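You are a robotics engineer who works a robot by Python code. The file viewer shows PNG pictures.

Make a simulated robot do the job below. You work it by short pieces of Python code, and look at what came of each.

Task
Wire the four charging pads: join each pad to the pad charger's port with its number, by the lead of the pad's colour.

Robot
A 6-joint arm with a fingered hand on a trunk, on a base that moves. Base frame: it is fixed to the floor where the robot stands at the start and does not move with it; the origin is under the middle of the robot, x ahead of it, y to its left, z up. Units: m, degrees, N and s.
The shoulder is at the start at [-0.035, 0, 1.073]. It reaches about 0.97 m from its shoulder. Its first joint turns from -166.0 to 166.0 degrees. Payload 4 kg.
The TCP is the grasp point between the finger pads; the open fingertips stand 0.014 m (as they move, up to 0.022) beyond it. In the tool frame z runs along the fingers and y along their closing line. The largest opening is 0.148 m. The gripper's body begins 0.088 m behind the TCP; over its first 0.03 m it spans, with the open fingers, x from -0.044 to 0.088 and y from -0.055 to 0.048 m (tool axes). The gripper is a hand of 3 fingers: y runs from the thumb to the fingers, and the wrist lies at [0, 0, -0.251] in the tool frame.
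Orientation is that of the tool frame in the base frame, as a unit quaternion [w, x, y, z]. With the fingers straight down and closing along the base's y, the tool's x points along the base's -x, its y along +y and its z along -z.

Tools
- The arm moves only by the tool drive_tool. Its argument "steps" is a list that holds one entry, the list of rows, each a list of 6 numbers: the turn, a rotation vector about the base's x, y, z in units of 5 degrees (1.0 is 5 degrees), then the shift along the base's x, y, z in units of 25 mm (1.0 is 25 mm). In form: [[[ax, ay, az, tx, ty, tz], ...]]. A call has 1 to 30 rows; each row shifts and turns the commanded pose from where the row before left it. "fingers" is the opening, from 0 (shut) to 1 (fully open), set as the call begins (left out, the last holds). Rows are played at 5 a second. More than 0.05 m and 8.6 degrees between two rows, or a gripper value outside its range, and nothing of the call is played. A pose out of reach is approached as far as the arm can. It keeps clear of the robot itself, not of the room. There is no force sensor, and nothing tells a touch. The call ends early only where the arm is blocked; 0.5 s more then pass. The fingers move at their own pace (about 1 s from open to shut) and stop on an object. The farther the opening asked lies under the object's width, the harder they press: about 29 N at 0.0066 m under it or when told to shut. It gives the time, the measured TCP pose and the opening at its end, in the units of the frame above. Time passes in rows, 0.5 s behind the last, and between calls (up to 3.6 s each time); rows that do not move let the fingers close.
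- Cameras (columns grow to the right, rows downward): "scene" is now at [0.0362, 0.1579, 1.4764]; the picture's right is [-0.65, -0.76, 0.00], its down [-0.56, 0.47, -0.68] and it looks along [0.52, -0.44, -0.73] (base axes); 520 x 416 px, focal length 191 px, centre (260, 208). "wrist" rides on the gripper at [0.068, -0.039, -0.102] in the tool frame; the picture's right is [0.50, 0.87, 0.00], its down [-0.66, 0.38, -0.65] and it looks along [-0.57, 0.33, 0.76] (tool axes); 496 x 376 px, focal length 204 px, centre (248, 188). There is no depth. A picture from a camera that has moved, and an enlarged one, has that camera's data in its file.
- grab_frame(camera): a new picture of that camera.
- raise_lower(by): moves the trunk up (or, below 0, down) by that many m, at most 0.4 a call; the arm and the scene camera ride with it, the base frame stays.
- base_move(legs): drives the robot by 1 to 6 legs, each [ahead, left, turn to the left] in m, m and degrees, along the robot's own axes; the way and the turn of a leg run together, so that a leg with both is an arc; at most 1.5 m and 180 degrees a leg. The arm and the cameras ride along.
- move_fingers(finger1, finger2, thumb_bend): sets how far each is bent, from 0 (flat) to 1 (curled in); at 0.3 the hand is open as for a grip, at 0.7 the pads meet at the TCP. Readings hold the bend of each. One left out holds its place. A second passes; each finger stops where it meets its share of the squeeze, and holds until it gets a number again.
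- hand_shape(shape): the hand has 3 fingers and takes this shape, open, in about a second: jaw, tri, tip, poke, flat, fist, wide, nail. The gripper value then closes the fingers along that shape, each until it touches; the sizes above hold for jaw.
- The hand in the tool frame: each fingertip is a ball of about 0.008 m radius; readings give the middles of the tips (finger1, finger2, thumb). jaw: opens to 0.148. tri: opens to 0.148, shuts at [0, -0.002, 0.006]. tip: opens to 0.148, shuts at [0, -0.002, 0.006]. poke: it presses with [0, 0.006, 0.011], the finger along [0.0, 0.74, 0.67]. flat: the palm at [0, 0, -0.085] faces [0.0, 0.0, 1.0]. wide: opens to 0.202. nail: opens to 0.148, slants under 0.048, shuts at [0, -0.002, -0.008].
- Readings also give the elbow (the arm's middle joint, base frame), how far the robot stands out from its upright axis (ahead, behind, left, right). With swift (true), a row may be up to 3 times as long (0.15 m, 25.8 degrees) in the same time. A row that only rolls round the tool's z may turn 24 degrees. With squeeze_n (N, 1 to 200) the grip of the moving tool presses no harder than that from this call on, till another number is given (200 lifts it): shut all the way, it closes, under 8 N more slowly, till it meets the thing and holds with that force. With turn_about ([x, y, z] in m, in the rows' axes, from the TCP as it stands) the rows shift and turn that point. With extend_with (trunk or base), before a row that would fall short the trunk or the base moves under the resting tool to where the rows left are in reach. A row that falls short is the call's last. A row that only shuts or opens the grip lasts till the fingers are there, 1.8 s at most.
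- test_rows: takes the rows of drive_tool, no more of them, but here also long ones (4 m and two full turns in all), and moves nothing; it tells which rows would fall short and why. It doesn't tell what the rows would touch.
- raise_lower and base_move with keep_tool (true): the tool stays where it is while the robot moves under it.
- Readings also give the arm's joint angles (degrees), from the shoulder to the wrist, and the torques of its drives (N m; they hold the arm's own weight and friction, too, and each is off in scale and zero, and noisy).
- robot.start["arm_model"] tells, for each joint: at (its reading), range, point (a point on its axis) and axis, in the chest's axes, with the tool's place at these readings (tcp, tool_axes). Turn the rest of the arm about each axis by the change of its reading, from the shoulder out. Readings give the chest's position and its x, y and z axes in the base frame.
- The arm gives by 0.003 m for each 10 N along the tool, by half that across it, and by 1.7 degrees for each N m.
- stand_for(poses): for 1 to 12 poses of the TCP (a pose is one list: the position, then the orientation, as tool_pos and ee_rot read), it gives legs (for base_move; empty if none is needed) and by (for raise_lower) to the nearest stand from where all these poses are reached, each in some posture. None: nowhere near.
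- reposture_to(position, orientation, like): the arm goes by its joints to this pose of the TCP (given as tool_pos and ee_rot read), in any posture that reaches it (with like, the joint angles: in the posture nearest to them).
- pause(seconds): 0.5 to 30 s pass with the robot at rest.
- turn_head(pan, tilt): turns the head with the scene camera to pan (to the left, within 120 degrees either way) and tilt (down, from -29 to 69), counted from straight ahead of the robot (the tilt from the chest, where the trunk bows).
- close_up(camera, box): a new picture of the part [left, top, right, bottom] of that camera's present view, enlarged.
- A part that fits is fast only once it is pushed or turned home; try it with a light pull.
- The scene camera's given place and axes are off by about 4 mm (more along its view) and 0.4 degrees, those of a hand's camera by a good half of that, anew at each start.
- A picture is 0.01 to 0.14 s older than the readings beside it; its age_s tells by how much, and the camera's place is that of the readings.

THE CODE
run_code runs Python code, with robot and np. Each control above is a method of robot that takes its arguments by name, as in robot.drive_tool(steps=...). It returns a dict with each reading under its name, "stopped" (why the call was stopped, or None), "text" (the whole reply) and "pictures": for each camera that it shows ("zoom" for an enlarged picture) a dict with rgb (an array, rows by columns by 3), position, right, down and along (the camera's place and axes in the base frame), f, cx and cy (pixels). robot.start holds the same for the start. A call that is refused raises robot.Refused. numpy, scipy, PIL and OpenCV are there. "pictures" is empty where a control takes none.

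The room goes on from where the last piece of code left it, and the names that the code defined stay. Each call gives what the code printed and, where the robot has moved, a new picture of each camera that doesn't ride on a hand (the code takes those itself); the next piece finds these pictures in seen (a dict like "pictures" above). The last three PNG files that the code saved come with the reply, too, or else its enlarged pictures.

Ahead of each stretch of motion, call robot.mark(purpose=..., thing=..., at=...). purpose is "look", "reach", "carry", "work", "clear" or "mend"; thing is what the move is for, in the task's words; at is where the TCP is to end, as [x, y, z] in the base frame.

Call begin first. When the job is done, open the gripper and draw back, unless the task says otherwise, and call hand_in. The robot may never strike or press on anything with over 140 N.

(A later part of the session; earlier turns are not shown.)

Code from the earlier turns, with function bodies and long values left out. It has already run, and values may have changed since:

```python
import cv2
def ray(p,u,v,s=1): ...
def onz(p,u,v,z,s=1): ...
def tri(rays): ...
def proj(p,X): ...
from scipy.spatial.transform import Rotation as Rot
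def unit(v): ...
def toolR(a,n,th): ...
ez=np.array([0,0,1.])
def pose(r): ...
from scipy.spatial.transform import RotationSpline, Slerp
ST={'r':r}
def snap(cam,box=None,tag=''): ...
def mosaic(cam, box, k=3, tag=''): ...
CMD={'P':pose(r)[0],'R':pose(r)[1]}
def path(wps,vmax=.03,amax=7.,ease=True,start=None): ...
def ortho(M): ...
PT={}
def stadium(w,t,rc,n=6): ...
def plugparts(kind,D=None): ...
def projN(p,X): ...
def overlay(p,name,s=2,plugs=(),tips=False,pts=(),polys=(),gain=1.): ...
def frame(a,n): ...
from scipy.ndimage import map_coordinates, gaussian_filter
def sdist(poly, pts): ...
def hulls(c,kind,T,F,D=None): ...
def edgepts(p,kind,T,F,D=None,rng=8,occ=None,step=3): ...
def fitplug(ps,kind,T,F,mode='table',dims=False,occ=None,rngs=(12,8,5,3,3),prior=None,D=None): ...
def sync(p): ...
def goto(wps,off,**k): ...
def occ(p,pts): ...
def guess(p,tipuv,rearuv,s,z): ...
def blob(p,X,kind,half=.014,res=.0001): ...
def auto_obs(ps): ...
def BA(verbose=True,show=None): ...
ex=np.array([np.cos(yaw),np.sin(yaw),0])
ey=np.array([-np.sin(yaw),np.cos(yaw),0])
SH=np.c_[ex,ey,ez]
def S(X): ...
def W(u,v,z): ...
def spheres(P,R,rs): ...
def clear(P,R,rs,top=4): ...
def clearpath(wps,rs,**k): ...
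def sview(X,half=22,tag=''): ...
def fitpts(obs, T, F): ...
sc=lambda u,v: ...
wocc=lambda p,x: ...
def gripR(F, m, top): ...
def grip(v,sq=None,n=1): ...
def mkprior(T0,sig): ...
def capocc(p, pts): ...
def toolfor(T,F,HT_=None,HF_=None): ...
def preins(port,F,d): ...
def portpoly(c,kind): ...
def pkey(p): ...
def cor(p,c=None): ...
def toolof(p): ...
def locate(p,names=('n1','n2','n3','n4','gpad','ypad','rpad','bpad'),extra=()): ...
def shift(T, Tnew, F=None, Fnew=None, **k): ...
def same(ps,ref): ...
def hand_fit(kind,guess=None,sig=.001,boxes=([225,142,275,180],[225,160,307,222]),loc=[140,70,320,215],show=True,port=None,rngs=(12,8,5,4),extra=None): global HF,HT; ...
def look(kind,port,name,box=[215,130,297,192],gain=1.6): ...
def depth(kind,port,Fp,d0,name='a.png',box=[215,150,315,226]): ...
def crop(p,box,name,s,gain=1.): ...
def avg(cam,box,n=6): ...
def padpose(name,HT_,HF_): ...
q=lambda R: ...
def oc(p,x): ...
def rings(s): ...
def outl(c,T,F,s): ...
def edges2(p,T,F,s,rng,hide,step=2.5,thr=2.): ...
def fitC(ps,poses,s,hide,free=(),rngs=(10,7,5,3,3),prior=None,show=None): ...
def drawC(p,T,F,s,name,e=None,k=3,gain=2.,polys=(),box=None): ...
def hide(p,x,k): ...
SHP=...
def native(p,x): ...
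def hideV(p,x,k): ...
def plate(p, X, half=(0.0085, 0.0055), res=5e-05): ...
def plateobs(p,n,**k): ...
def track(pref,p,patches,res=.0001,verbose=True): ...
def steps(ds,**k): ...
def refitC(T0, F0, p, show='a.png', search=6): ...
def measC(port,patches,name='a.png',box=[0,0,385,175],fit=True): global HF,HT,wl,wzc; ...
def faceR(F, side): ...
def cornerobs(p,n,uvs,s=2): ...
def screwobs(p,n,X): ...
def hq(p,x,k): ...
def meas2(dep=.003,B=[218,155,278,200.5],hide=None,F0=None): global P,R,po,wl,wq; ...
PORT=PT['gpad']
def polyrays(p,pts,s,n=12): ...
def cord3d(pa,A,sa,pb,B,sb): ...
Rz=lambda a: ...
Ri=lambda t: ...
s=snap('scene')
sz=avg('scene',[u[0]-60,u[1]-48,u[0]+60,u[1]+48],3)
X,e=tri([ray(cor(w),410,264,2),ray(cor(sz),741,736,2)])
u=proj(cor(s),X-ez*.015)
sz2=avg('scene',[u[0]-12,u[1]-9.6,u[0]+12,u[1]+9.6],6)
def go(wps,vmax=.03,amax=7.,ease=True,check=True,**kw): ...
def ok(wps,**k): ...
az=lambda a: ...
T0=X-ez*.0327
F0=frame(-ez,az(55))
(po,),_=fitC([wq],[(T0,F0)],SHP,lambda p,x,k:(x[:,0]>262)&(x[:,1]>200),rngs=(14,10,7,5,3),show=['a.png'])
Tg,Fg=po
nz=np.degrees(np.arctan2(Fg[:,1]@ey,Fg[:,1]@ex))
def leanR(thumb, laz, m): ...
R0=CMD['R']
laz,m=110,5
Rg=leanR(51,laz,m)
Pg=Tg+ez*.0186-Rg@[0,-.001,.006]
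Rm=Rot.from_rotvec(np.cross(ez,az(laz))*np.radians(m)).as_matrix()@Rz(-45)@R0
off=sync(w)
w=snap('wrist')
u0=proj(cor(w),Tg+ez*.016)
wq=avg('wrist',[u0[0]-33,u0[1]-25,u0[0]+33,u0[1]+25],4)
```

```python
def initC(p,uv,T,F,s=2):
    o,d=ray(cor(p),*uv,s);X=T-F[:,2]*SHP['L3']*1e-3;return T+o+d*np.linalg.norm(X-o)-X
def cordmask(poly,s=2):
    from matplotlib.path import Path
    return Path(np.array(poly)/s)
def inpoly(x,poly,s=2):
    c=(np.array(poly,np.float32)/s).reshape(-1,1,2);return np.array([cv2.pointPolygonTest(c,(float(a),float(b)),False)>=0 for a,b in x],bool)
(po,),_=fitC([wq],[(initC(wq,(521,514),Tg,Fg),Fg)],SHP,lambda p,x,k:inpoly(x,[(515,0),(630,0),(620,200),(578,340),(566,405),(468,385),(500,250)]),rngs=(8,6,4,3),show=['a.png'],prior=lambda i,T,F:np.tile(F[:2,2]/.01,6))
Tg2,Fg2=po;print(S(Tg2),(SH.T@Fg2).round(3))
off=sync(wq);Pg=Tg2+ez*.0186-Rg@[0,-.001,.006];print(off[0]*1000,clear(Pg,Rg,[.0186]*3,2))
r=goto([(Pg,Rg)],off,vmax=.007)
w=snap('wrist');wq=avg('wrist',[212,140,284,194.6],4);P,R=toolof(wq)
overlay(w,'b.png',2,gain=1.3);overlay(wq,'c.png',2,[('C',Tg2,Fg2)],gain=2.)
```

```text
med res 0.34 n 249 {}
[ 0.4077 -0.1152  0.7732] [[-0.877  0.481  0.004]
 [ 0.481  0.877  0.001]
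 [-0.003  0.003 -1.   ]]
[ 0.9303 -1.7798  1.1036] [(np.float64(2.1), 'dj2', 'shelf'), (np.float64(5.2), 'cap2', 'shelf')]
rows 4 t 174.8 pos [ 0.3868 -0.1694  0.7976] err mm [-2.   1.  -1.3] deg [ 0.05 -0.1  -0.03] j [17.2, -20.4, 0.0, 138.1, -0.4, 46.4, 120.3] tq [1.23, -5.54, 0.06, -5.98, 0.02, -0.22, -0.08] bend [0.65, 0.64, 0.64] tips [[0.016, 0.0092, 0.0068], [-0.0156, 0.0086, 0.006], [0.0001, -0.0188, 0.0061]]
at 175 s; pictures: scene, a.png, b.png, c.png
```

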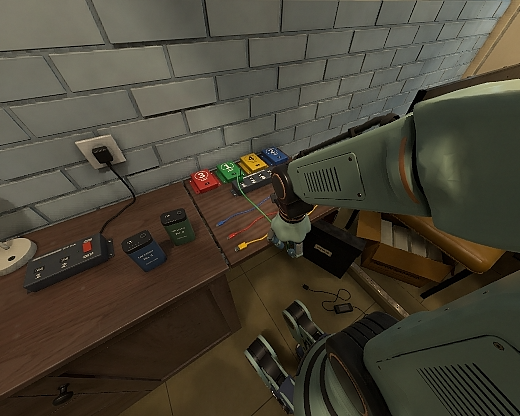

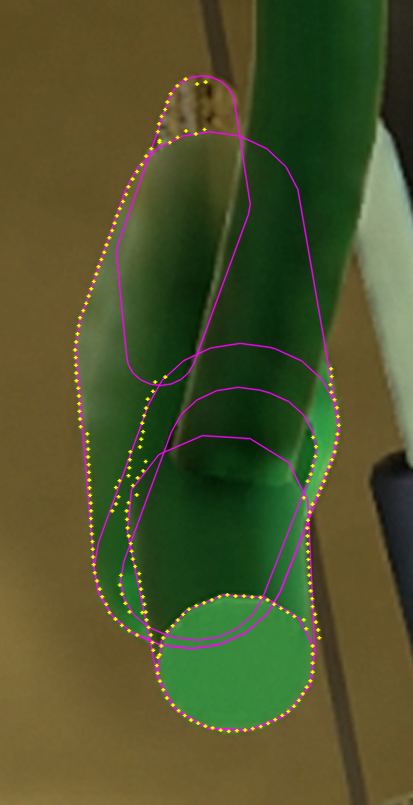

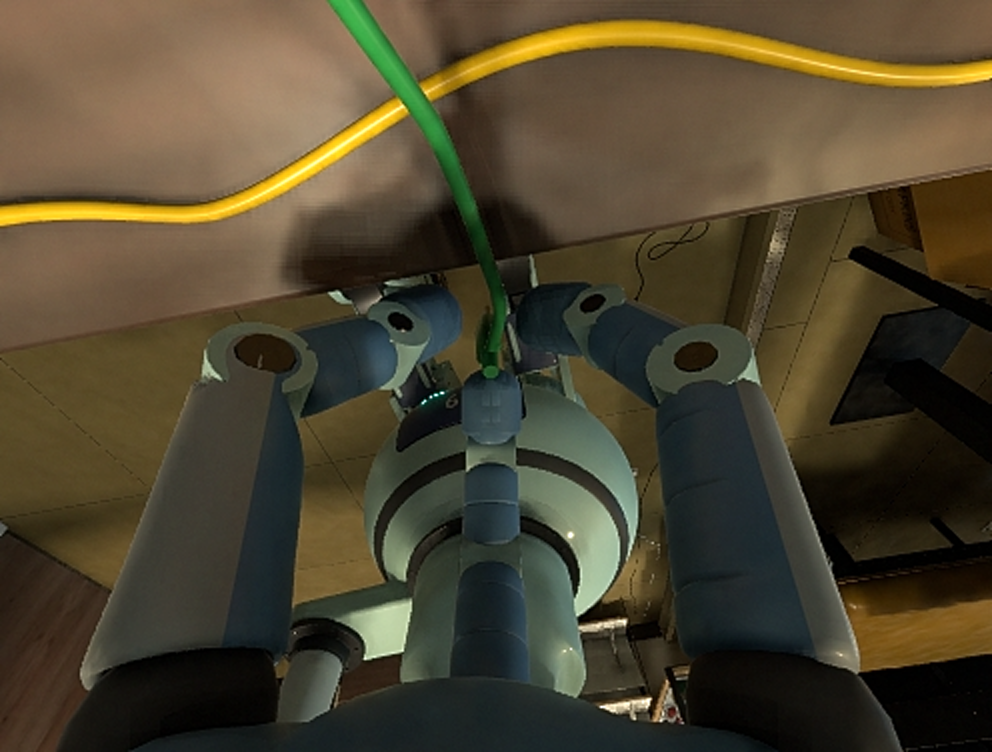

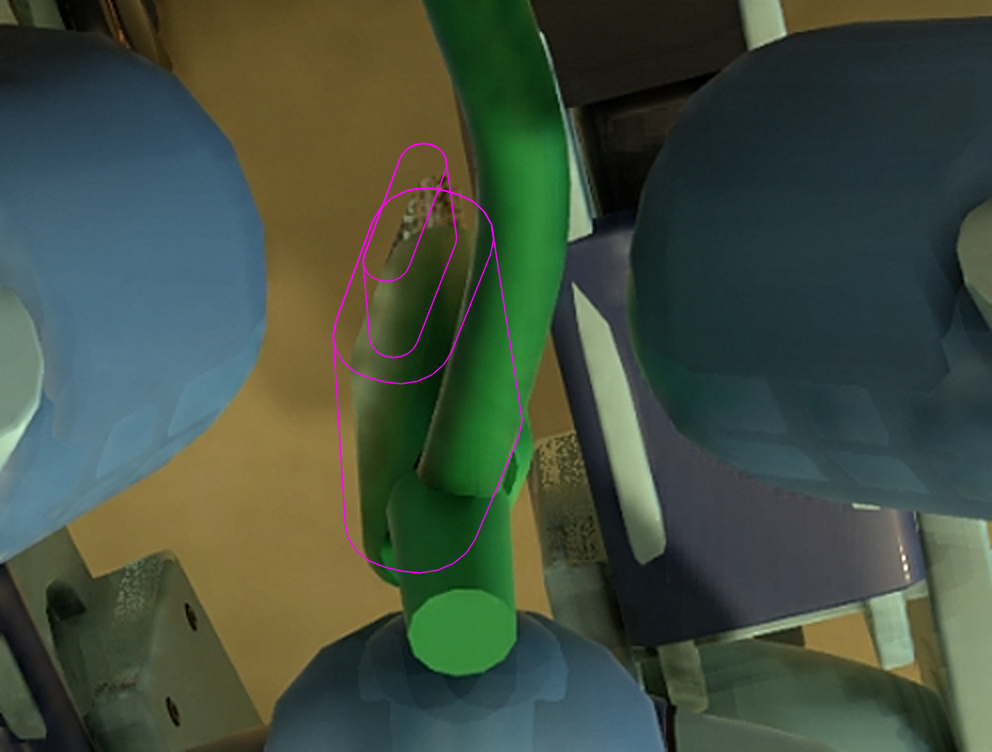

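```python
(po,),_=fitC([wq],[(initC(wq,(463,632),Tg2,Fg2),Fg2)],SHP,lambda p,x,k:inpoly(x,[(410,0),(560,0),(580,200),(530,400),(512,505),(405,490),(455,250)]),rngs=(8,6,4,3),show=['a.png'],prior=lambda i,T,F:np.tile(F[:2,2]/.01,6))
g=R.T@(po[0]+ez*.0186-P);print('grip point in hand',g*1000)
d=R@(g-[0,-.001,.006]);print(S(d)*1000)
assert np.linalg.norm(d)<.004
steps([d,[0,0,0],[0,0,0],[0,0,0]],fingers=0,squeeze_n=6)
w=snap('wrist');wq=avg('wrist',[218,155,278,200.5],4);P,R=toolof(wq);overlay(wq,'c.png',2,gain=2.)
```

```text
med res 0.27 n 256 {}
grip point in hand [-0.9692 -1.0349  6.1778]
[-0.7254  0.619  -0.2506]
None t 176.3 [0.3871, -0.1696, 0.7967] tq [0.72, -5.03, 0.14, -6.31, -0.08, -0.18, -0.02] tips [[0.0073, 0.0063, 0.0056], [-0.0059, 0.0035, 0.0053], [0.0002, -0.0069, 0.0057]]
at 176 s; pictures: scene, a.png, c.png
```

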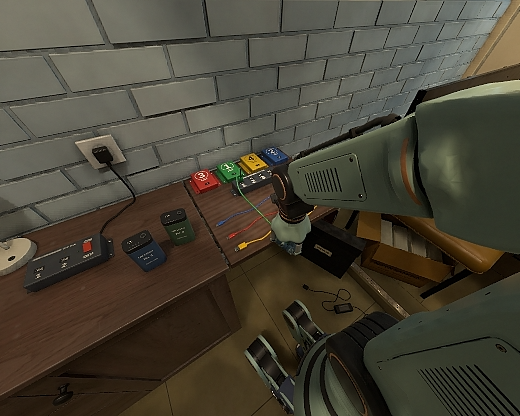

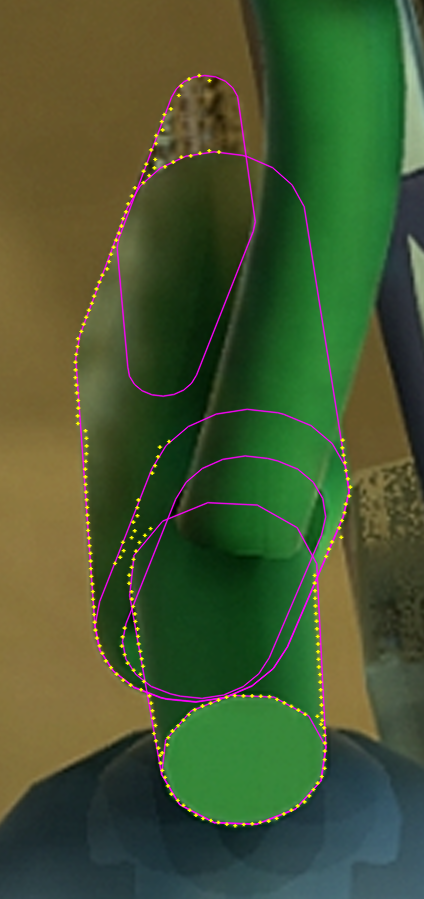

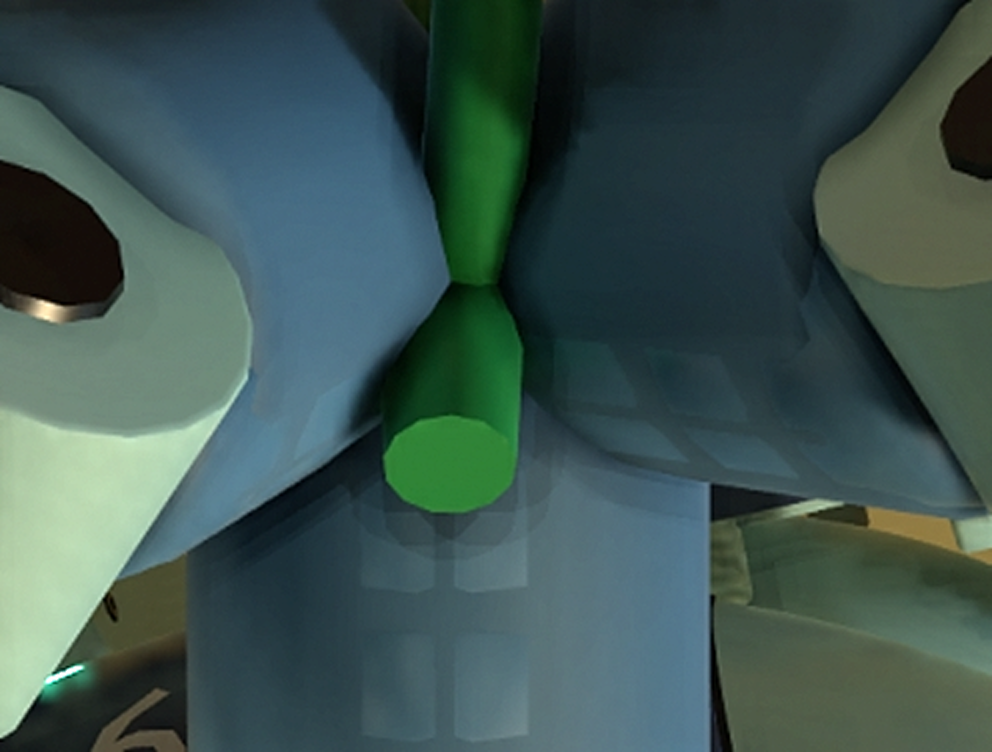

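```python
wq3=avg('wrist',[228,165,262,190.8],6);overlay(wq3,'c.png',2,gain=3.)
Tq=initC(wq,(451,465),po[0],po[1])
(pq,),_=fitC([wq],[(Tq,po[1])],SHP,lambda p,x,k:(x[:,1]<185)|(k not in('relief','top')),rngs=(6,4,3,2),show=['a.png'])
print('HT',R.T@(pq[0]-P)*1000,(R.T@pq[1]).round(3),'\nbefore closing',R.T@(po[0]-P)*1000,(R.T@po[1]).round(3))
print([(pq[1].T@(P+R@t-pq[0])*1000).round(1) for t in wq['tips']])
s=snap('scene');u=proj(cor(s),Tg2+ez*.02);sz2=avg('scene',[u[0]-20,u[1]-16,u[0]+20,u[1]+16],4);overlay(sz2,'b.png',2,[('C',)+pq],gain=1.8)
```

```text
med res 0.14 n 107 {}
HT [ 2.6414 -2.3899 25.3394] [[-0.989 -0.144  0.04 ]
 [ 0.142 -0.989 -0.034]
 [ 0.045 -0.028  0.999]] 
before closing [-2.6104  0.2967 24.975 ] [[-0.981 -0.179 -0.072]
 [ 0.182 -0.982 -0.046]
 [-0.062 -0.058  0.996]]
[array([ -4.3,  -8.7, -19.8]), array([  8.4,  -4. , -20.6]), array([  0.9,   5.4, -19.6])]
at 176 s; pictures: c.png, a.png, b.png
```

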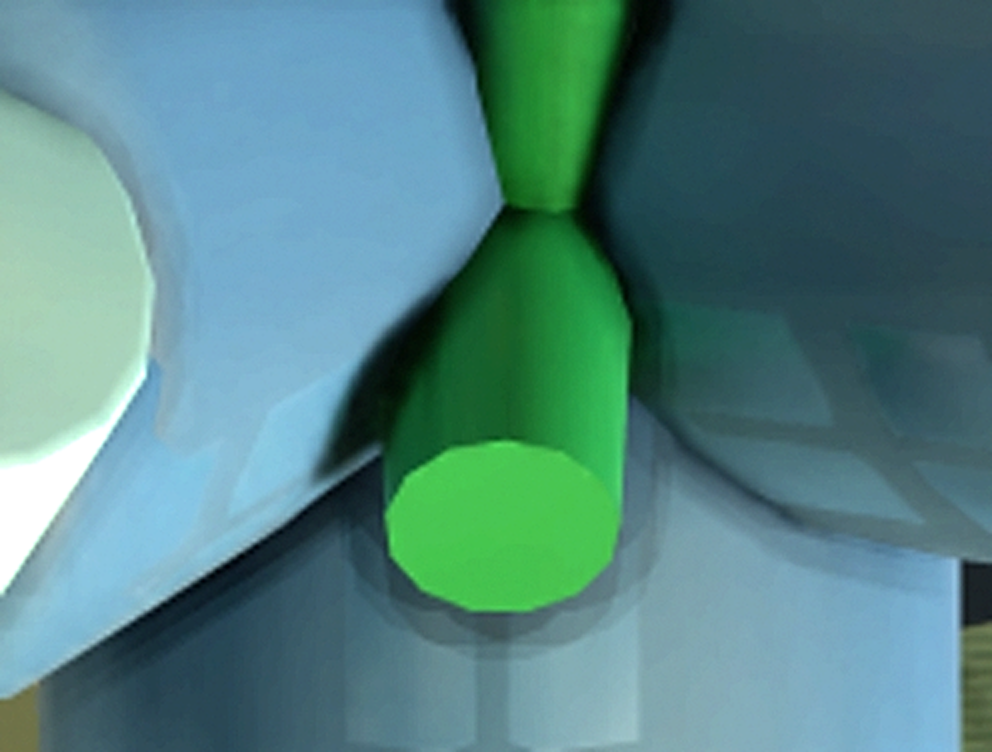

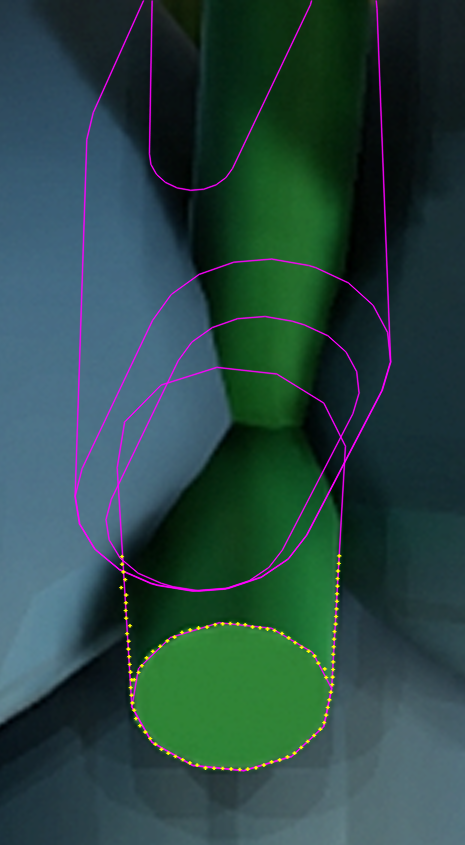

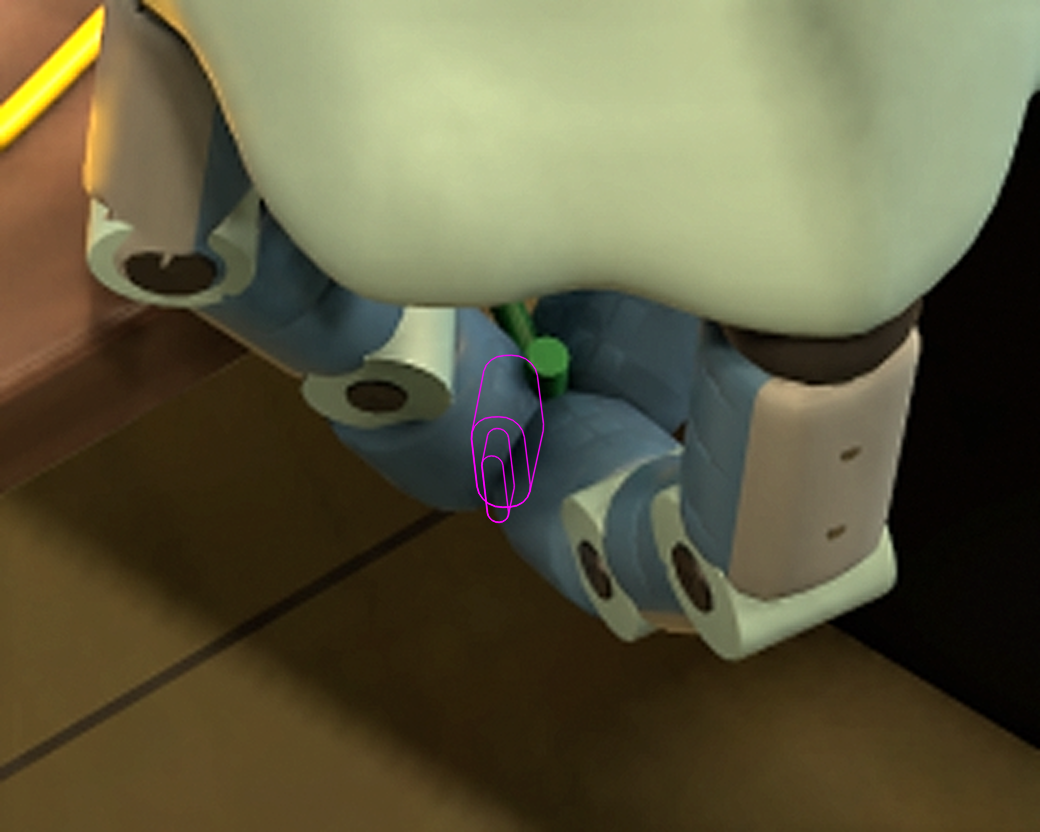

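```python
X_,e=tri([ray(cor(wq),451,465,2),ray(cor(sz2),549,357,2)]);print('relief top in hand',R.T@(X_-P)*1000,e)
robot.mark(purpose='mend',thing='green lead, small plug: grip lower',at=[float(x) for x in CMD['P']-ez*.003])
steps([[0,0,0],-ez*.0015,-ez*.0013,[0,0,0],[0,0,0]],fingers=.11)
w=snap('wrist');wq=avg('wrist',[212,145,284,199.6],4);P,R=toolof(wq);overlay(wq,'c.png',2,gain=2.)
```

```text
relief top in hand [ 1.632   0.2322 -7.4588] [0.0015226448045041541, 0.0015226448045041494]
None t 178.1 [0.3871, -0.1694, 0.7943] tq [0.78, -5.48, 0.03, -6.28, -0.04, -0.21, -0.04] tips [[0.0143, 0.0083, 0.006], [-0.0142, 0.0079, 0.0047], [-0.0001, -0.0163, 0.0067]]
at 178 s; pictures: scene, c.png
```

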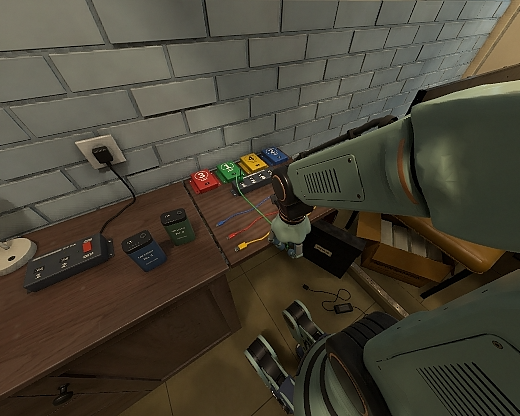

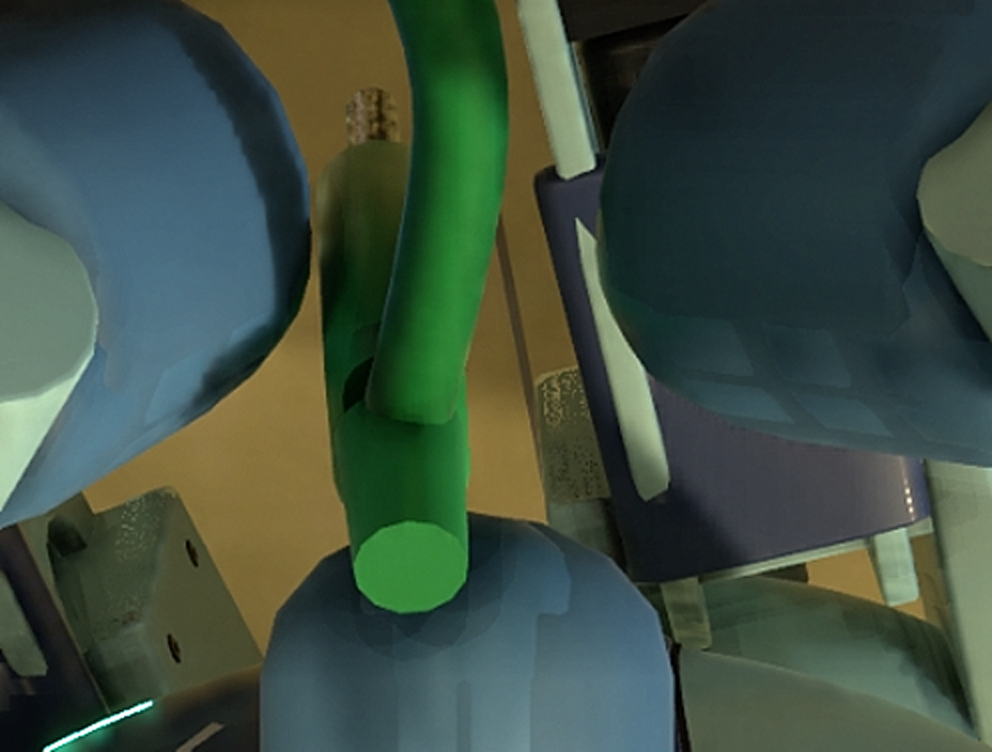

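```python
best=[]
for a_ in (75,85):
    F0=frame(-ez,az(a_));(po,),_=fitC([wq],[(initC(wq,(411,567),Tg2,F0),F0)],SHP,lambda p,x,k:inpoly(x,[(380,0),(520,0),(520,200),(478,370),(470,430),(355,420),(392,220)]),rngs=(8,6,4,3),show=['a.png'],prior=lambda i,T,F:np.tile(F[:2,2]/.01,6))
    print(S(po[0]),'normal azimuth',np.degrees(np.arctan2(po[1][:,1]@ey,po[1][:,1]@ex)),'16 mm point in hand',R.T@(po[0]+ez*.016-P)*1000)
for uv in [(412,400),(440,280),(462,130),(445,20)]: print(S(onz(cor(wq),*uv,.7985,2)-po[0])*1000)
```

```text
med res 0.34 n 223 {}
[ 0.4099 -0.1138  0.7745] normal azimuth 82.53639967728441 16 mm point in hand [ 1.341  -4.7031  3.888 ]
med res 0.32 n 225 {}
[ 0.4099 -0.1138  0.7745] normal azimuth 82.52584036636189 16 mm point in hand [ 1.3242 -4.7042  3.9164]
[ 1.9188 -0.7483 24.0101]
[ 7.494  -2.9378 24.0101]
[14.1167 -4.9944 24.0101]
[18.9313 -5.1611 24.0101]
at 178 s; pictures: a.png
```

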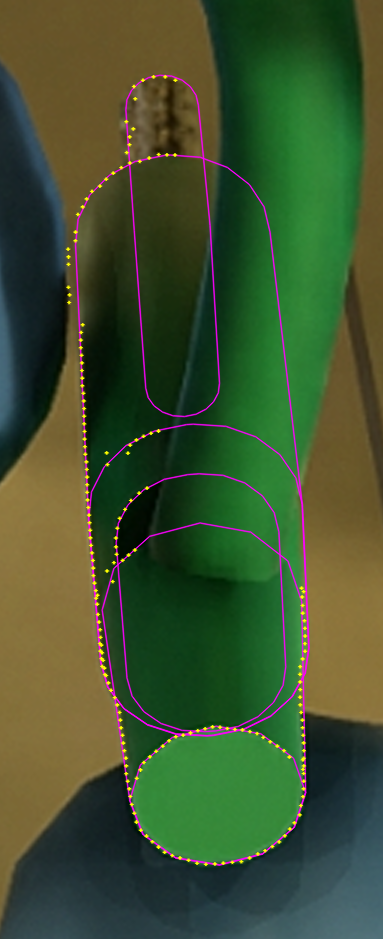

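```python
c=cor(wq)['position'];Tn=c+(po[0]-c)*(.7733-c[2])/(po[0][2]-c[2]);Fn=po[1]
off=sync(wq);Rg=leanR(68,110,5);Pg=Tn+ez*.0158-Rg@[0,-.001,.006];print(clear(Pg,Rg,[.0165]*3,2))
r=goto([(Pg,Rg)],off,vmax=.003,amax=6)
wq=avg('wrist',[212,145,284,199.6],4);P,R=toolof(wq);overlay(wq,'c.png',2,[('C',Tn,Fn)],gain=2.)
```

```text
[(np.float64(2.9), 'dj0', 'shelf'), (np.float64(5.0), 'cap0', 'shelf')]
rows 3 t 179.1 pos [ 0.3901 -0.1664  0.7956] err mm [-1.3  1.6 -0.9] deg [ 0.15 -0.35  0.24] j [16.7, -20.1, 0.0, 138.1, -0.2, 46.0, 103.3] tq [1.38, -5.47, 0.01, -6.48, 0.05, -0.16, -0.03] bend [0.65, 0.66, 0.66] tips [[0.0143, 0.0083, 0.006], [-0.0142, 0.0079, 0.0047], [-0.0001, -0.0163, 0.0067]]
at 179 s; pictures: scene, c.png
```

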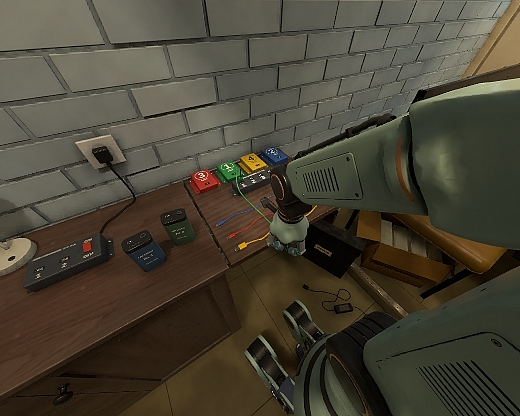

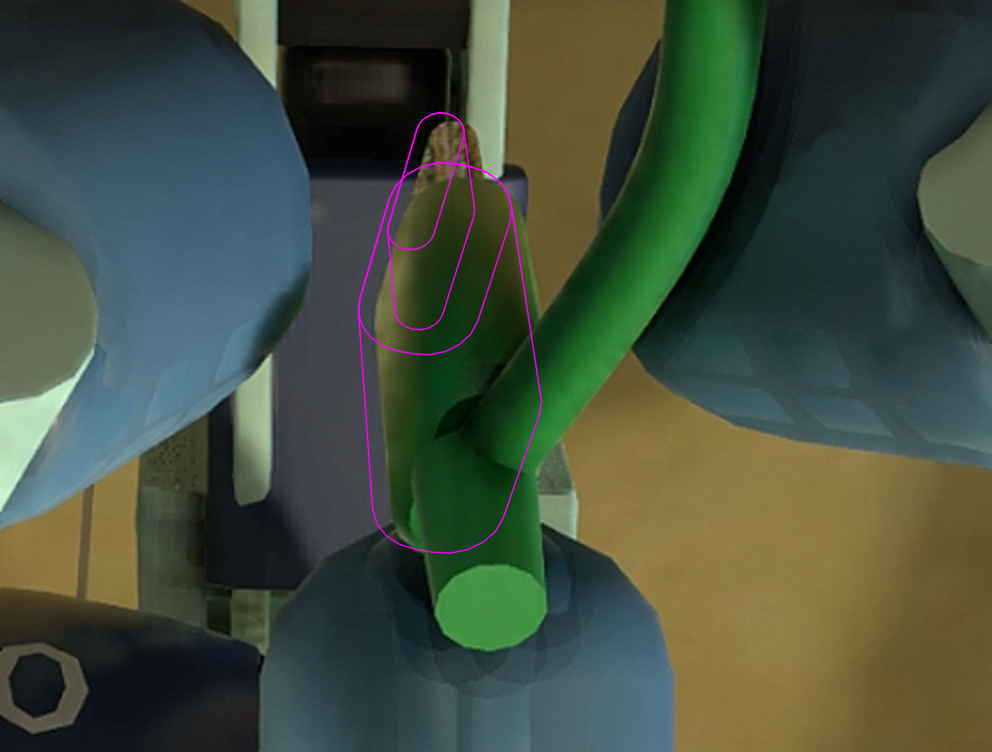

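```python
(po,),_=fitC([wq],[(initC(wq,(490,607),Tn,Fn),Fn)],SHP,lambda p,x,k:inpoly(x,[(455,425),(530,310),(620,200),(700,300),(545,480)]),rngs=(8,6,4,3),show=['a.png'],prior=lambda i,T,F:np.tile(F[:2,2]/.01,6))
g=R.T@(po[0]+ez*.0158-P);print('grip point in hand',g*1000,S(po[0]),(R.T@po[1]).round(3))
d=R@(g-[0,-.001,.006]);print(S(d)*1000)
assert np.linalg.norm(d)<.003
steps([d,[0,0,0],[0,0,0],[0,0,0]],fingers=0,squeeze_n=6)
w=snap('wrist');wq=avg('wrist',[218,155,278,200.5],4);P,R=toolof(wq);overlay(wq,'c.png',2,gain=2.)
```

```text
med res 0.35 n 304 {}
grip point in hand [ 0.3499 -0.6522  5.3367] [ 0.4095 -0.1142  0.7745] [[-0.963 -0.263 -0.054]
 [ 0.266 -0.962 -0.061]
 [-0.036 -0.073  0.997]]
[ 0.1739 -0.3996  0.7025]
None t 180.7 [0.3914, -0.1677, 0.798] tq [0.73, -5.49, 0.39, -6.49, -0.01, -0.18, 0.01] tips [[0.0096, 0.0064, 0.0077], [-0.0103, 0.0065, 0.0054], [0.0003, -0.0083, 0.0058]]
at 181 s; pictures: scene, a.png, c.png
```

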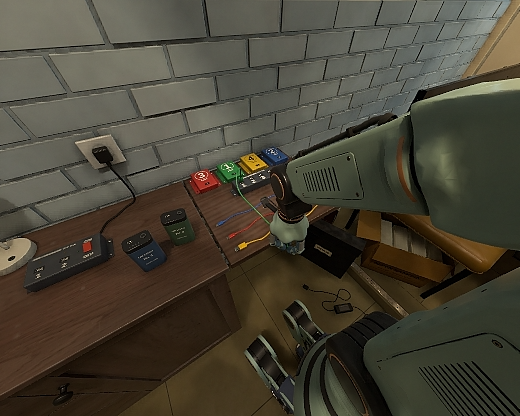

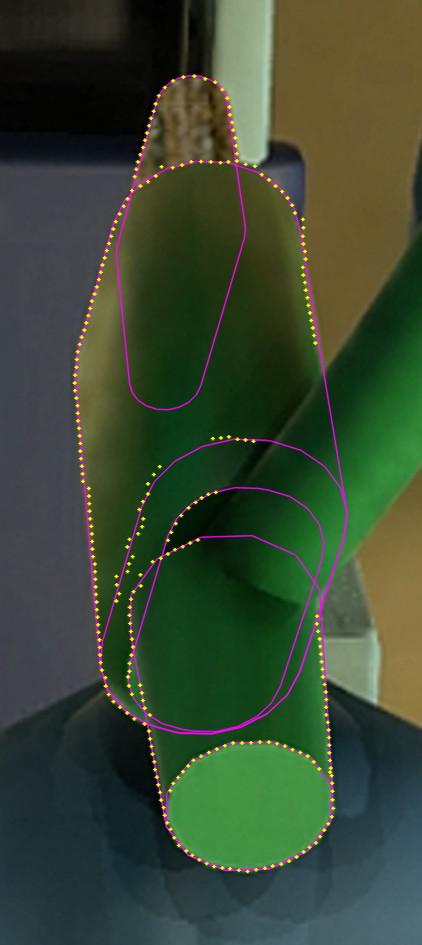

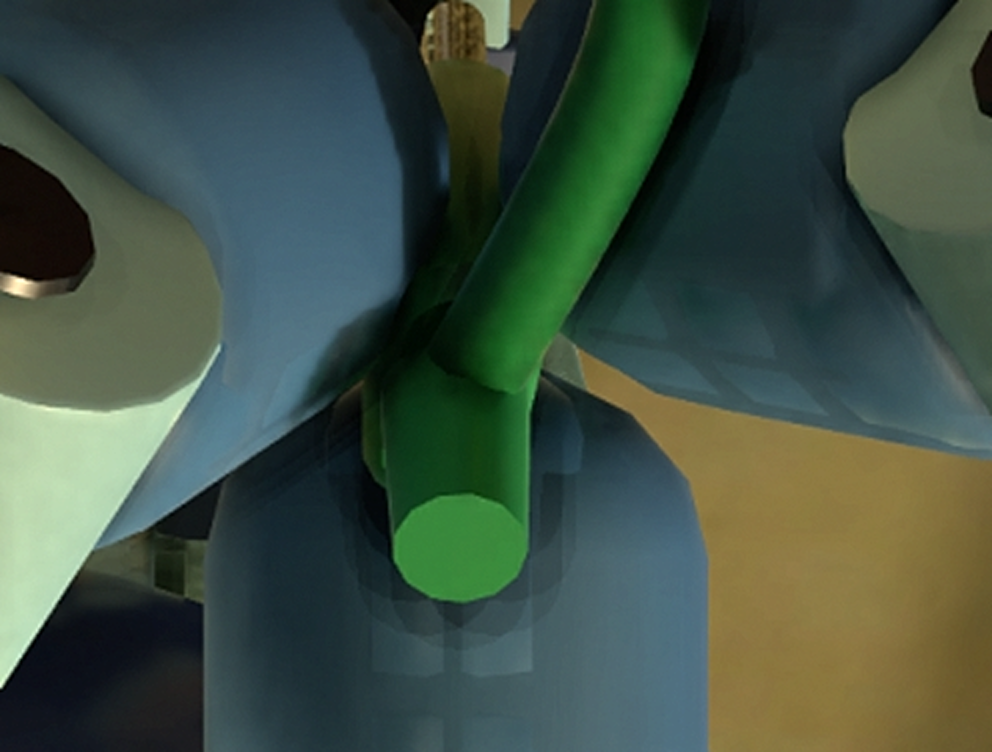

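```python
def bluemask(p,grow=3):
    im=gaussian_filter(p['rgb'].astype(float),(1,1,0));m=(im[...,2]>im[...,1]*1.02+1)&(im[...,2]>im[...,0]*1.25)
    return m
B=[218,148,284,198];wq=avg('wrist',B,5)
def nat(p,x): return (x-[p['cx'],p['cy']])*w['f']/p['f']+[w['cx'],w['cy']]
def hpoly(polys_native):
    return lambda p,x,k:np.any([inpoly(nat(p,x),pl,1) for pl in polys_native],0)
N=lambda pts:np.array(pts)*60/992+[218,155]
HPOLY=[N([(0,-200),(370,-200),(375,0),(432,55),(458,140),(452,225),(410,300),(370,395),(0,600)]),N([(992,-200),(540,-200),(520,0),(500,70),(492,200),(420,345),(440,385),(525,405),(552,370),(992,500)])]
(po,),_=fitC([wq],[(initC(wq,((461*60/992+218-218)*992/66,(547*60/992+155-148)*992/66),po[0],po[1]),po[1])],SHP,hpoly(HPOLY),rngs=(8,6,4,3),show=['a.png'])
HT,HF=R.T@(po[0]-P),R.T@po[1];print(HT*1000,HF.round(3),[(HF.T@(t-HT)*1000).round(1) for t in wq['tips']])
```

```text
med res 0.53 n 177 {}
[-0.6033 -1.9715 20.4251] [[-0.878 -0.473 -0.073]
 [ 0.476 -0.879 -0.027]
 [-0.051 -0.059  0.997]] [array([ -4.3, -11.4, -13.7]), array([ 13.3,  -2. , -14.5]), array([ -3.1,   6. , -14.5])]
at 181 s; pictures: a.png
```

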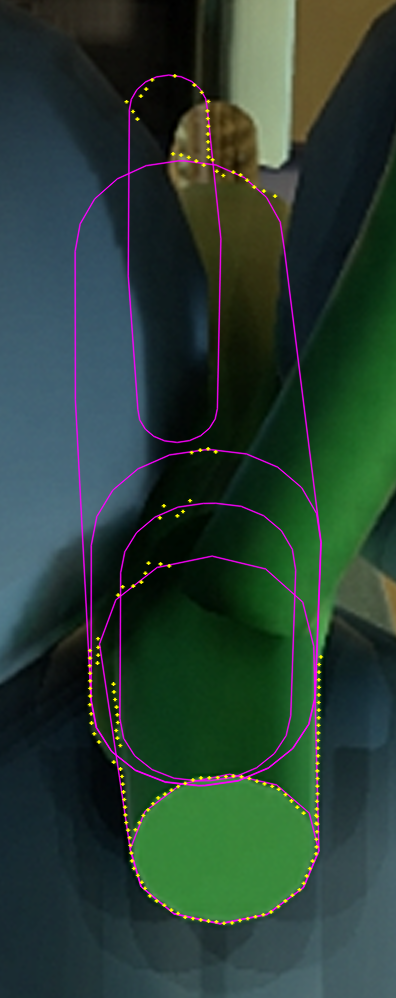

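```python
def pix(p,n): return (np.array(n,float)-[w['cx'],w['cy']])*p['f']/w['f']+[p['cx'],p['cy']]
def bodydist(x):
    h=SHP['bw']/2-SHP['brc'];return np.hypot(max(abs(x[0])-h,0),x[1])-SHP['bt']/2
def tipprior(p,wt=.5,r0=5.6):
    P,R=toolof(p)
    return lambda i,T,F:np.tile([(bodydist(F.T@(P+R@t-T)*1000)-r0)*wt for t in p['tips']],4)
Fq=R@np.array([[-.963,-.263,0],[.266,-.962,0],[0,0,1.]]);Fq=frame(Fq[:,2],Fq[:,1])
Tq,Fq=fitpts([(wq,pix(wq,(245.9,188.1)),(0,0,-.0327)),(wq,pix(wq,(245.5,155.0)),(-.00405,0,0)),(wq,pix(wq,(246.1,158.75)),(-.00545,0,-.0077))],P+R@[0,-.001,.022],Fq)
print(R.T@(Tq-P),(R.T@Fq).round(3))
c=cor(wq)['position'];Tq=c+(Tq-c)*(np.linalg.norm(P+R@[0,-.001,.022]-c)/np.linalg.norm(Tq-c))
for roll in (0,15):
    a_=unit(Tq-(lambda o,d:o+d*np.linalg.norm(P+R@[0,-.001,-.011]-c))(*ray(cor(wq),*pix(wq,(245.9,188.1)))))
    F0=frame(Fq[:,2],R@Rot.from_rotvec([0,0,np.radians(-roll)]).as_matrix()@[0,-1,0])
    (po,),_=fitC([wq],[(Tq,F0)],SHP,hpoly(HPOLY),rngs=(6,4,3,3),show=['a.png' if roll else 'b.png'],prior=tipprior(wq))
    HT,HF=R.T@(po[0]-P),R.T@po[1];print(HT*1000,HF.round(3),[(HF.T@(t-HT)*1000).round(1) for t in wq['tips']],[round(bodydist(HF.T@(t-HT)*1000),1) for t in wq['tips']])
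```

```text
pts fit [ 0.3883 -0.1683  0.7725] a [-0.0262 -0.0469 -0.9986] n [ 0.1483  0.9877 -0.0503] res mm [-0. -0. -0. -0.  0.  0.]
[-0.0031  0.0004  0.0244] [[-0.932 -0.357 -0.059]
 [ 0.358 -0.934 -0.004]
 [-0.054 -0.025  0.998]]
med res 0.4 n 206 {}
[-1.293  -0.3467 21.7482] [[-0.998  0.017 -0.063]
 [-0.017 -1.     0.007]
 [-0.063  0.008  0.998]] [array([-10.1,  -6.7, -14.7]), array([  9.9,  -7.1, -15.7]), array([ -0.4,   7.8, -16.1])] [np.float64(7.1), np.float64(7.2), np.float64(4.8)]
med res 0.25 n 209 {}
[-1.2547 -0.4723 21.1242] [[-0.941 -0.331 -0.076]
 [ 0.331 -0.943  0.011]
 [-0.075 -0.015  0.997]] [array([ -6.9,  -9.9, -14.1]), array([ 12. ,  -3.3, -14.9]), array([ -2.9,   7.1, -15.5])] [np.float64(7.8), np.float64(7.0), np.float64(4.1)]
at 181 s; pictures: b.png, a.png
```

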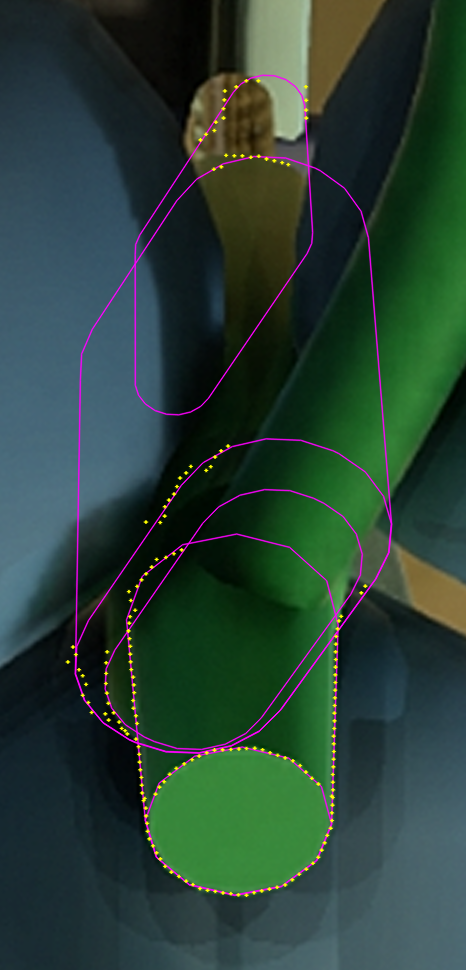

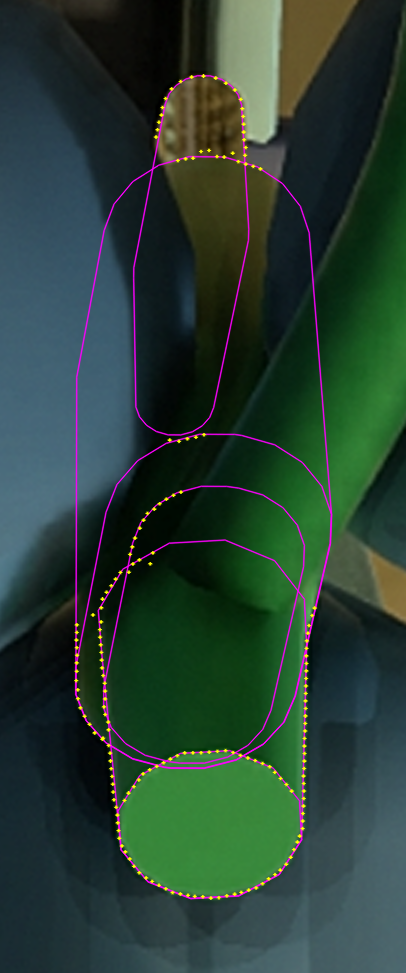

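```python
FP=frame(-ez,-ex);Pp,Rp=toolfor(PORT,FP);print((SH.T@Rp).round(2))
R0=CMD['R'];sl=Slerp([0,1],Rot.from_matrix([R0,Rp]));Ri=lambda t:sl(t).as_matrix()
off=sync(wq);print(off[0]*1000)
wps=[(CMD['P']-off[0]+ez*.035-ex*.002+ey*.002,R0),(W(.47,-.085,.90),Ri(.15)),(W(.60,-.06,.975),Ri(.55)),(W(.725,-.085,.94),Ri(.92)),(Pp+ez*.05+ey*.005,Rp),(Pp+ez*.014,Rp)]
print(clearpath(wps,[.011]*3))
robot.mark(purpose='carry',thing='green lead, small plug to the green pad',at=[float(x) for x in Pp])
r=goto(wps,(off[0],np.eye(3)),vmax=.028,amax=7)
w=snap('wrist');wq=avg('wrist',[210,135,288,194],4);overlay(w,'a.png',2,gain=1.1);overlay(wq,'b.png',2,gain=1.8,polys=[portpoly(PORT,'C')])
s=snap('scene');u=proj(cor(s),PORT+ez*.02+ey*.03);sz=avg('scene',[u[0]-40,u[1]-32,u[0]+40,u[1]+32],3);overlay(sz,'c.png',2,gain=1.3)
```

```text
[[ 0.33  0.94  0.02]
 [ 0.94 -0.33  0.07]
 [ 0.08 -0.01 -1.  ]]
[ 0.932  -0.8836  0.2368]
[(np.float64(5.4), 'dj0', 'shelf', 0), (np.float64(16.5), 'cap0', 'shelf', 1), (np.float64(21.5), 'tip1', 'gpad', 18)]
rows 19 t 184.9 pos [ 0.7324 -0.2247  0.8581] err mm [-1.8  1.8 -1.5] deg [0.33 0.28 0.03] j [17.0, 30.6, 0.0, 53.0, 8.7, 83.3, 9.4] tq [1.88, -21.77, -0.19, -7.19, 0.04, -0.17, 0.04] bend [0.69, 0.7, 0.7] tips [[0.0064, 0.0074, 0.006], [-0.0068, 0.0048, 0.0041], [0.0002, -0.007, 0.0064]]
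at 185 s; pictures: scene, a.png, b.png, c.png
```

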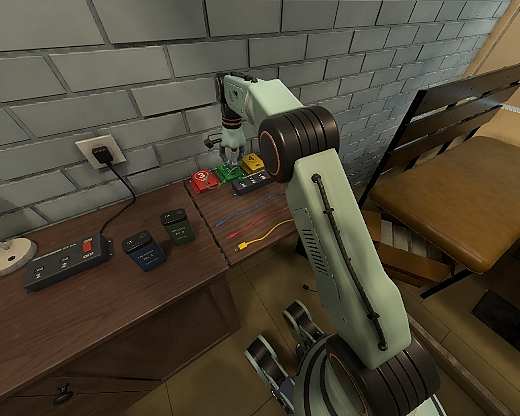

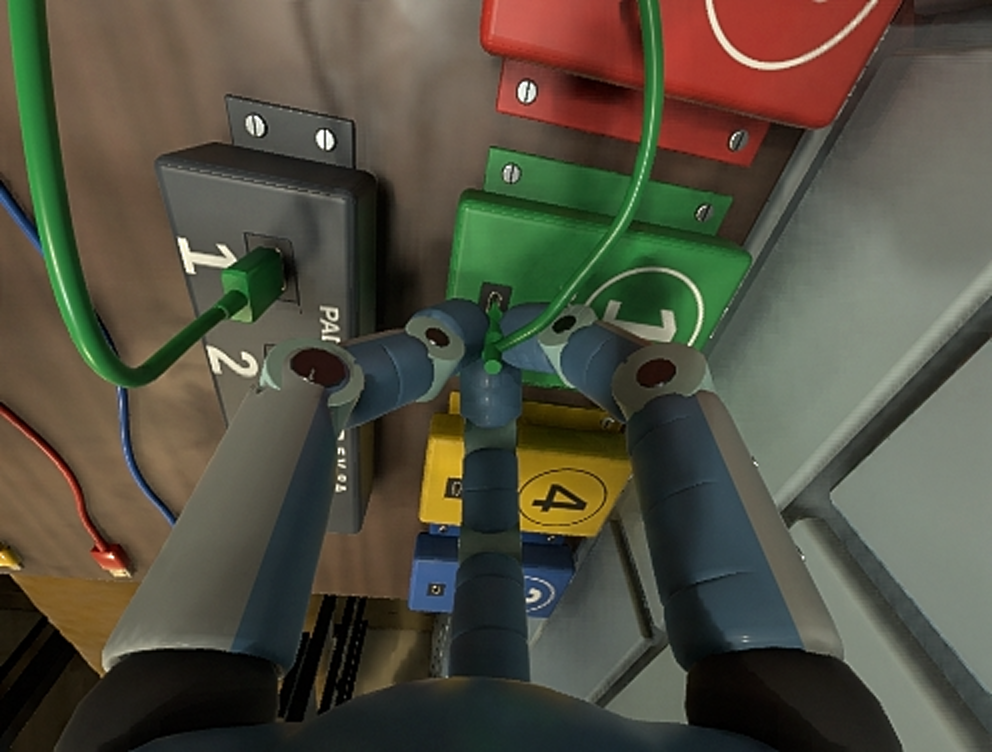

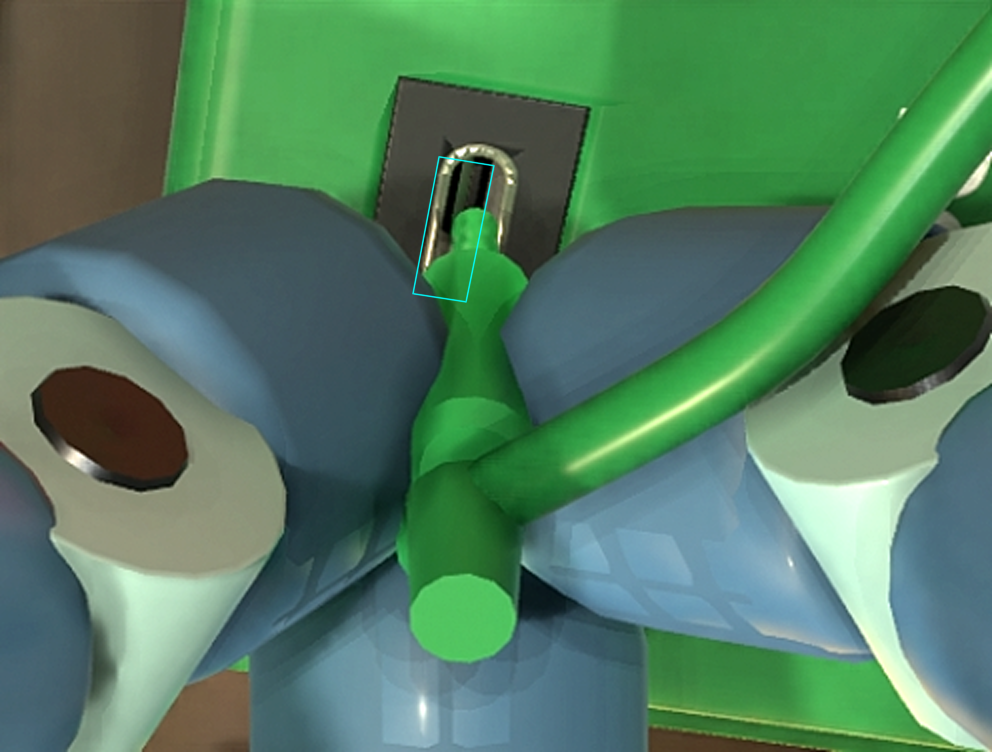

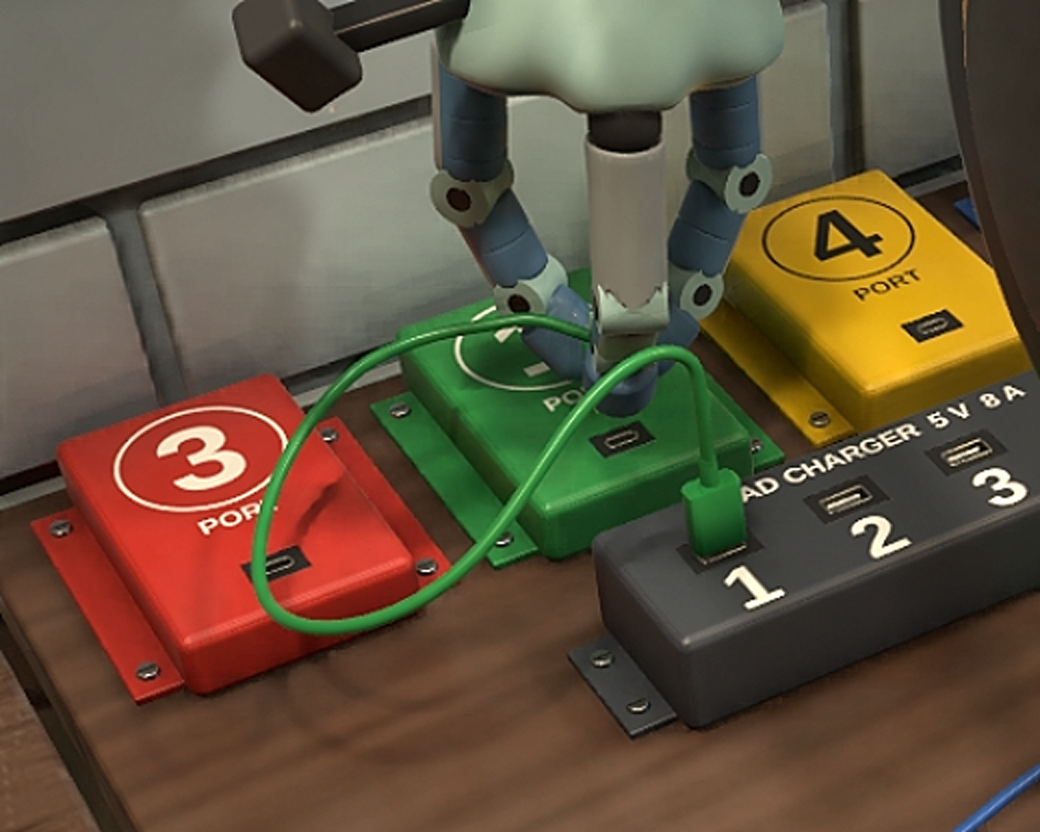

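```python
wl=mosaic('wrist',[60,10,420,190],4,'loc');same([wq,w],wl)
ob=cornerobs(wq,'gpad',[(399,76),(590,107)])
locate(wl,names=(),extra=ob)
sc=[]
for n in('gs1','rs1','rs2','gs2'):
    sc.append(screwobs(wl,n,PT[n]+ey*.0003+ex*.0001))
locate(wl,names=(),extra=ob*3+sc);P,R=toolof(wl)
N2=lambda pts:np.array(pts)*78/992+[210,135]
HPOLY=[N2([(0,180),(385,215),(432,280),(452,340),(420,420),(402,525),(0,700)]),N2([(992,180),(560,235),(522,285),(497,335),(520,410),(520,430),(462,465),(505,525),(528,565),(992,700)])]
Fq=R@HF
Tq,Fq=fitpts([(wq,np.array((463,618))/2,(0,0,-.0327)),(wq,np.array((477,208))/2,(-.00405,0,0)),(wq,np.array((480,250))/2,(-.00545,0,-.0077)),(wq,np.array((472,397))/2,(-.00545,0,-.0228))],P+R@(HT+[.002,-.001,0]),Fq)
print(R.T@(Tq-P),(R.T@Fq).round(3))
(po,),_=fitC([wq],[(Tq,Fq)],SHP,hpoly(HPOLY),rngs=(6,4,3,3),show=['a.png'])
HT,HF=R.T@(po[0]-P),R.T@po[1];print(HT*1000,HF.round(3),[(HF.T@(t-HT)*1000).round(1) for t in wq['tips']],[round(bodydist(HF.T@(t-HT)*1000),1) for t in wq['tips']])
print('tip-port',S(po[0]-PORT)*1000,(SH.T@po[1]).round(3))
overlay(wl,'b.png',.7,gain=1.3,pts=[PT[k] for k in('gpad','n1','gs1','gs2','rs1','rs2','p1')],polys=[portpoly(PORT,'C')])
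```

```text
located by ['gpad', 'gpad'] shift mm [-0.81 -0.31  0.21] [-0.    0.01 -0.01] res [-0.01 -0.01  0.    0.02]
gs1 9.48; rs1 3.01; rs2 3.17; gs2 3.78; located by ['gpad', 'gpad', 'gpad', 'gpad', 'gpad', 'gpad', 'gs1', 'rs1', 'rs2', 'gs2'] shift mm [-0.56  0.08  0.8 ] [-0.01  0.11 -0.09] res [-0.01  0.06 -0.04  0.07 -0.01  0.06 -0.04  0.07 -0.01  0.06 -0.04  0.07
  0.05 -0.34  0.16  0.01 -0.29  0.08  0.22 -0.11]
pts fit [ 0.7327 -0.2217  0.8367] a [ 0.0366 -0.0103 -0.9993] n [-0.9993  0.0118 -0.0367] res mm [-0.  -0.   0.1  0.  -0.1 -0.   0.1  0. ]
[ 0.002  -0.0003  0.0212] [[-0.893 -0.445 -0.071]
 [ 0.442 -0.895  0.057]
 [-0.089  0.019  0.996]]
med res 0.25 n 183 {}
[ 2.1807 -0.7017 20.6932] [[-0.913 -0.4   -0.075]
 [ 0.398 -0.916  0.05 ]
 [-0.089  0.016  0.996]] [array([  0.7,  -9.3, -14.5]), array([ 11.9,  -1.7, -15.6]), array([  0.6,   6.3, -14.4])] [np.float64(6.3), np.float64(6.5), np.float64(3.3)]
tip-port [-0.7866  3.4946 13.1086] [[ 0.072 -0.997  0.03 ]
 [-0.997 -0.073 -0.007]
 [ 0.009 -0.03  -1.   ]]
at 185 s; pictures: a.png, b.png
```

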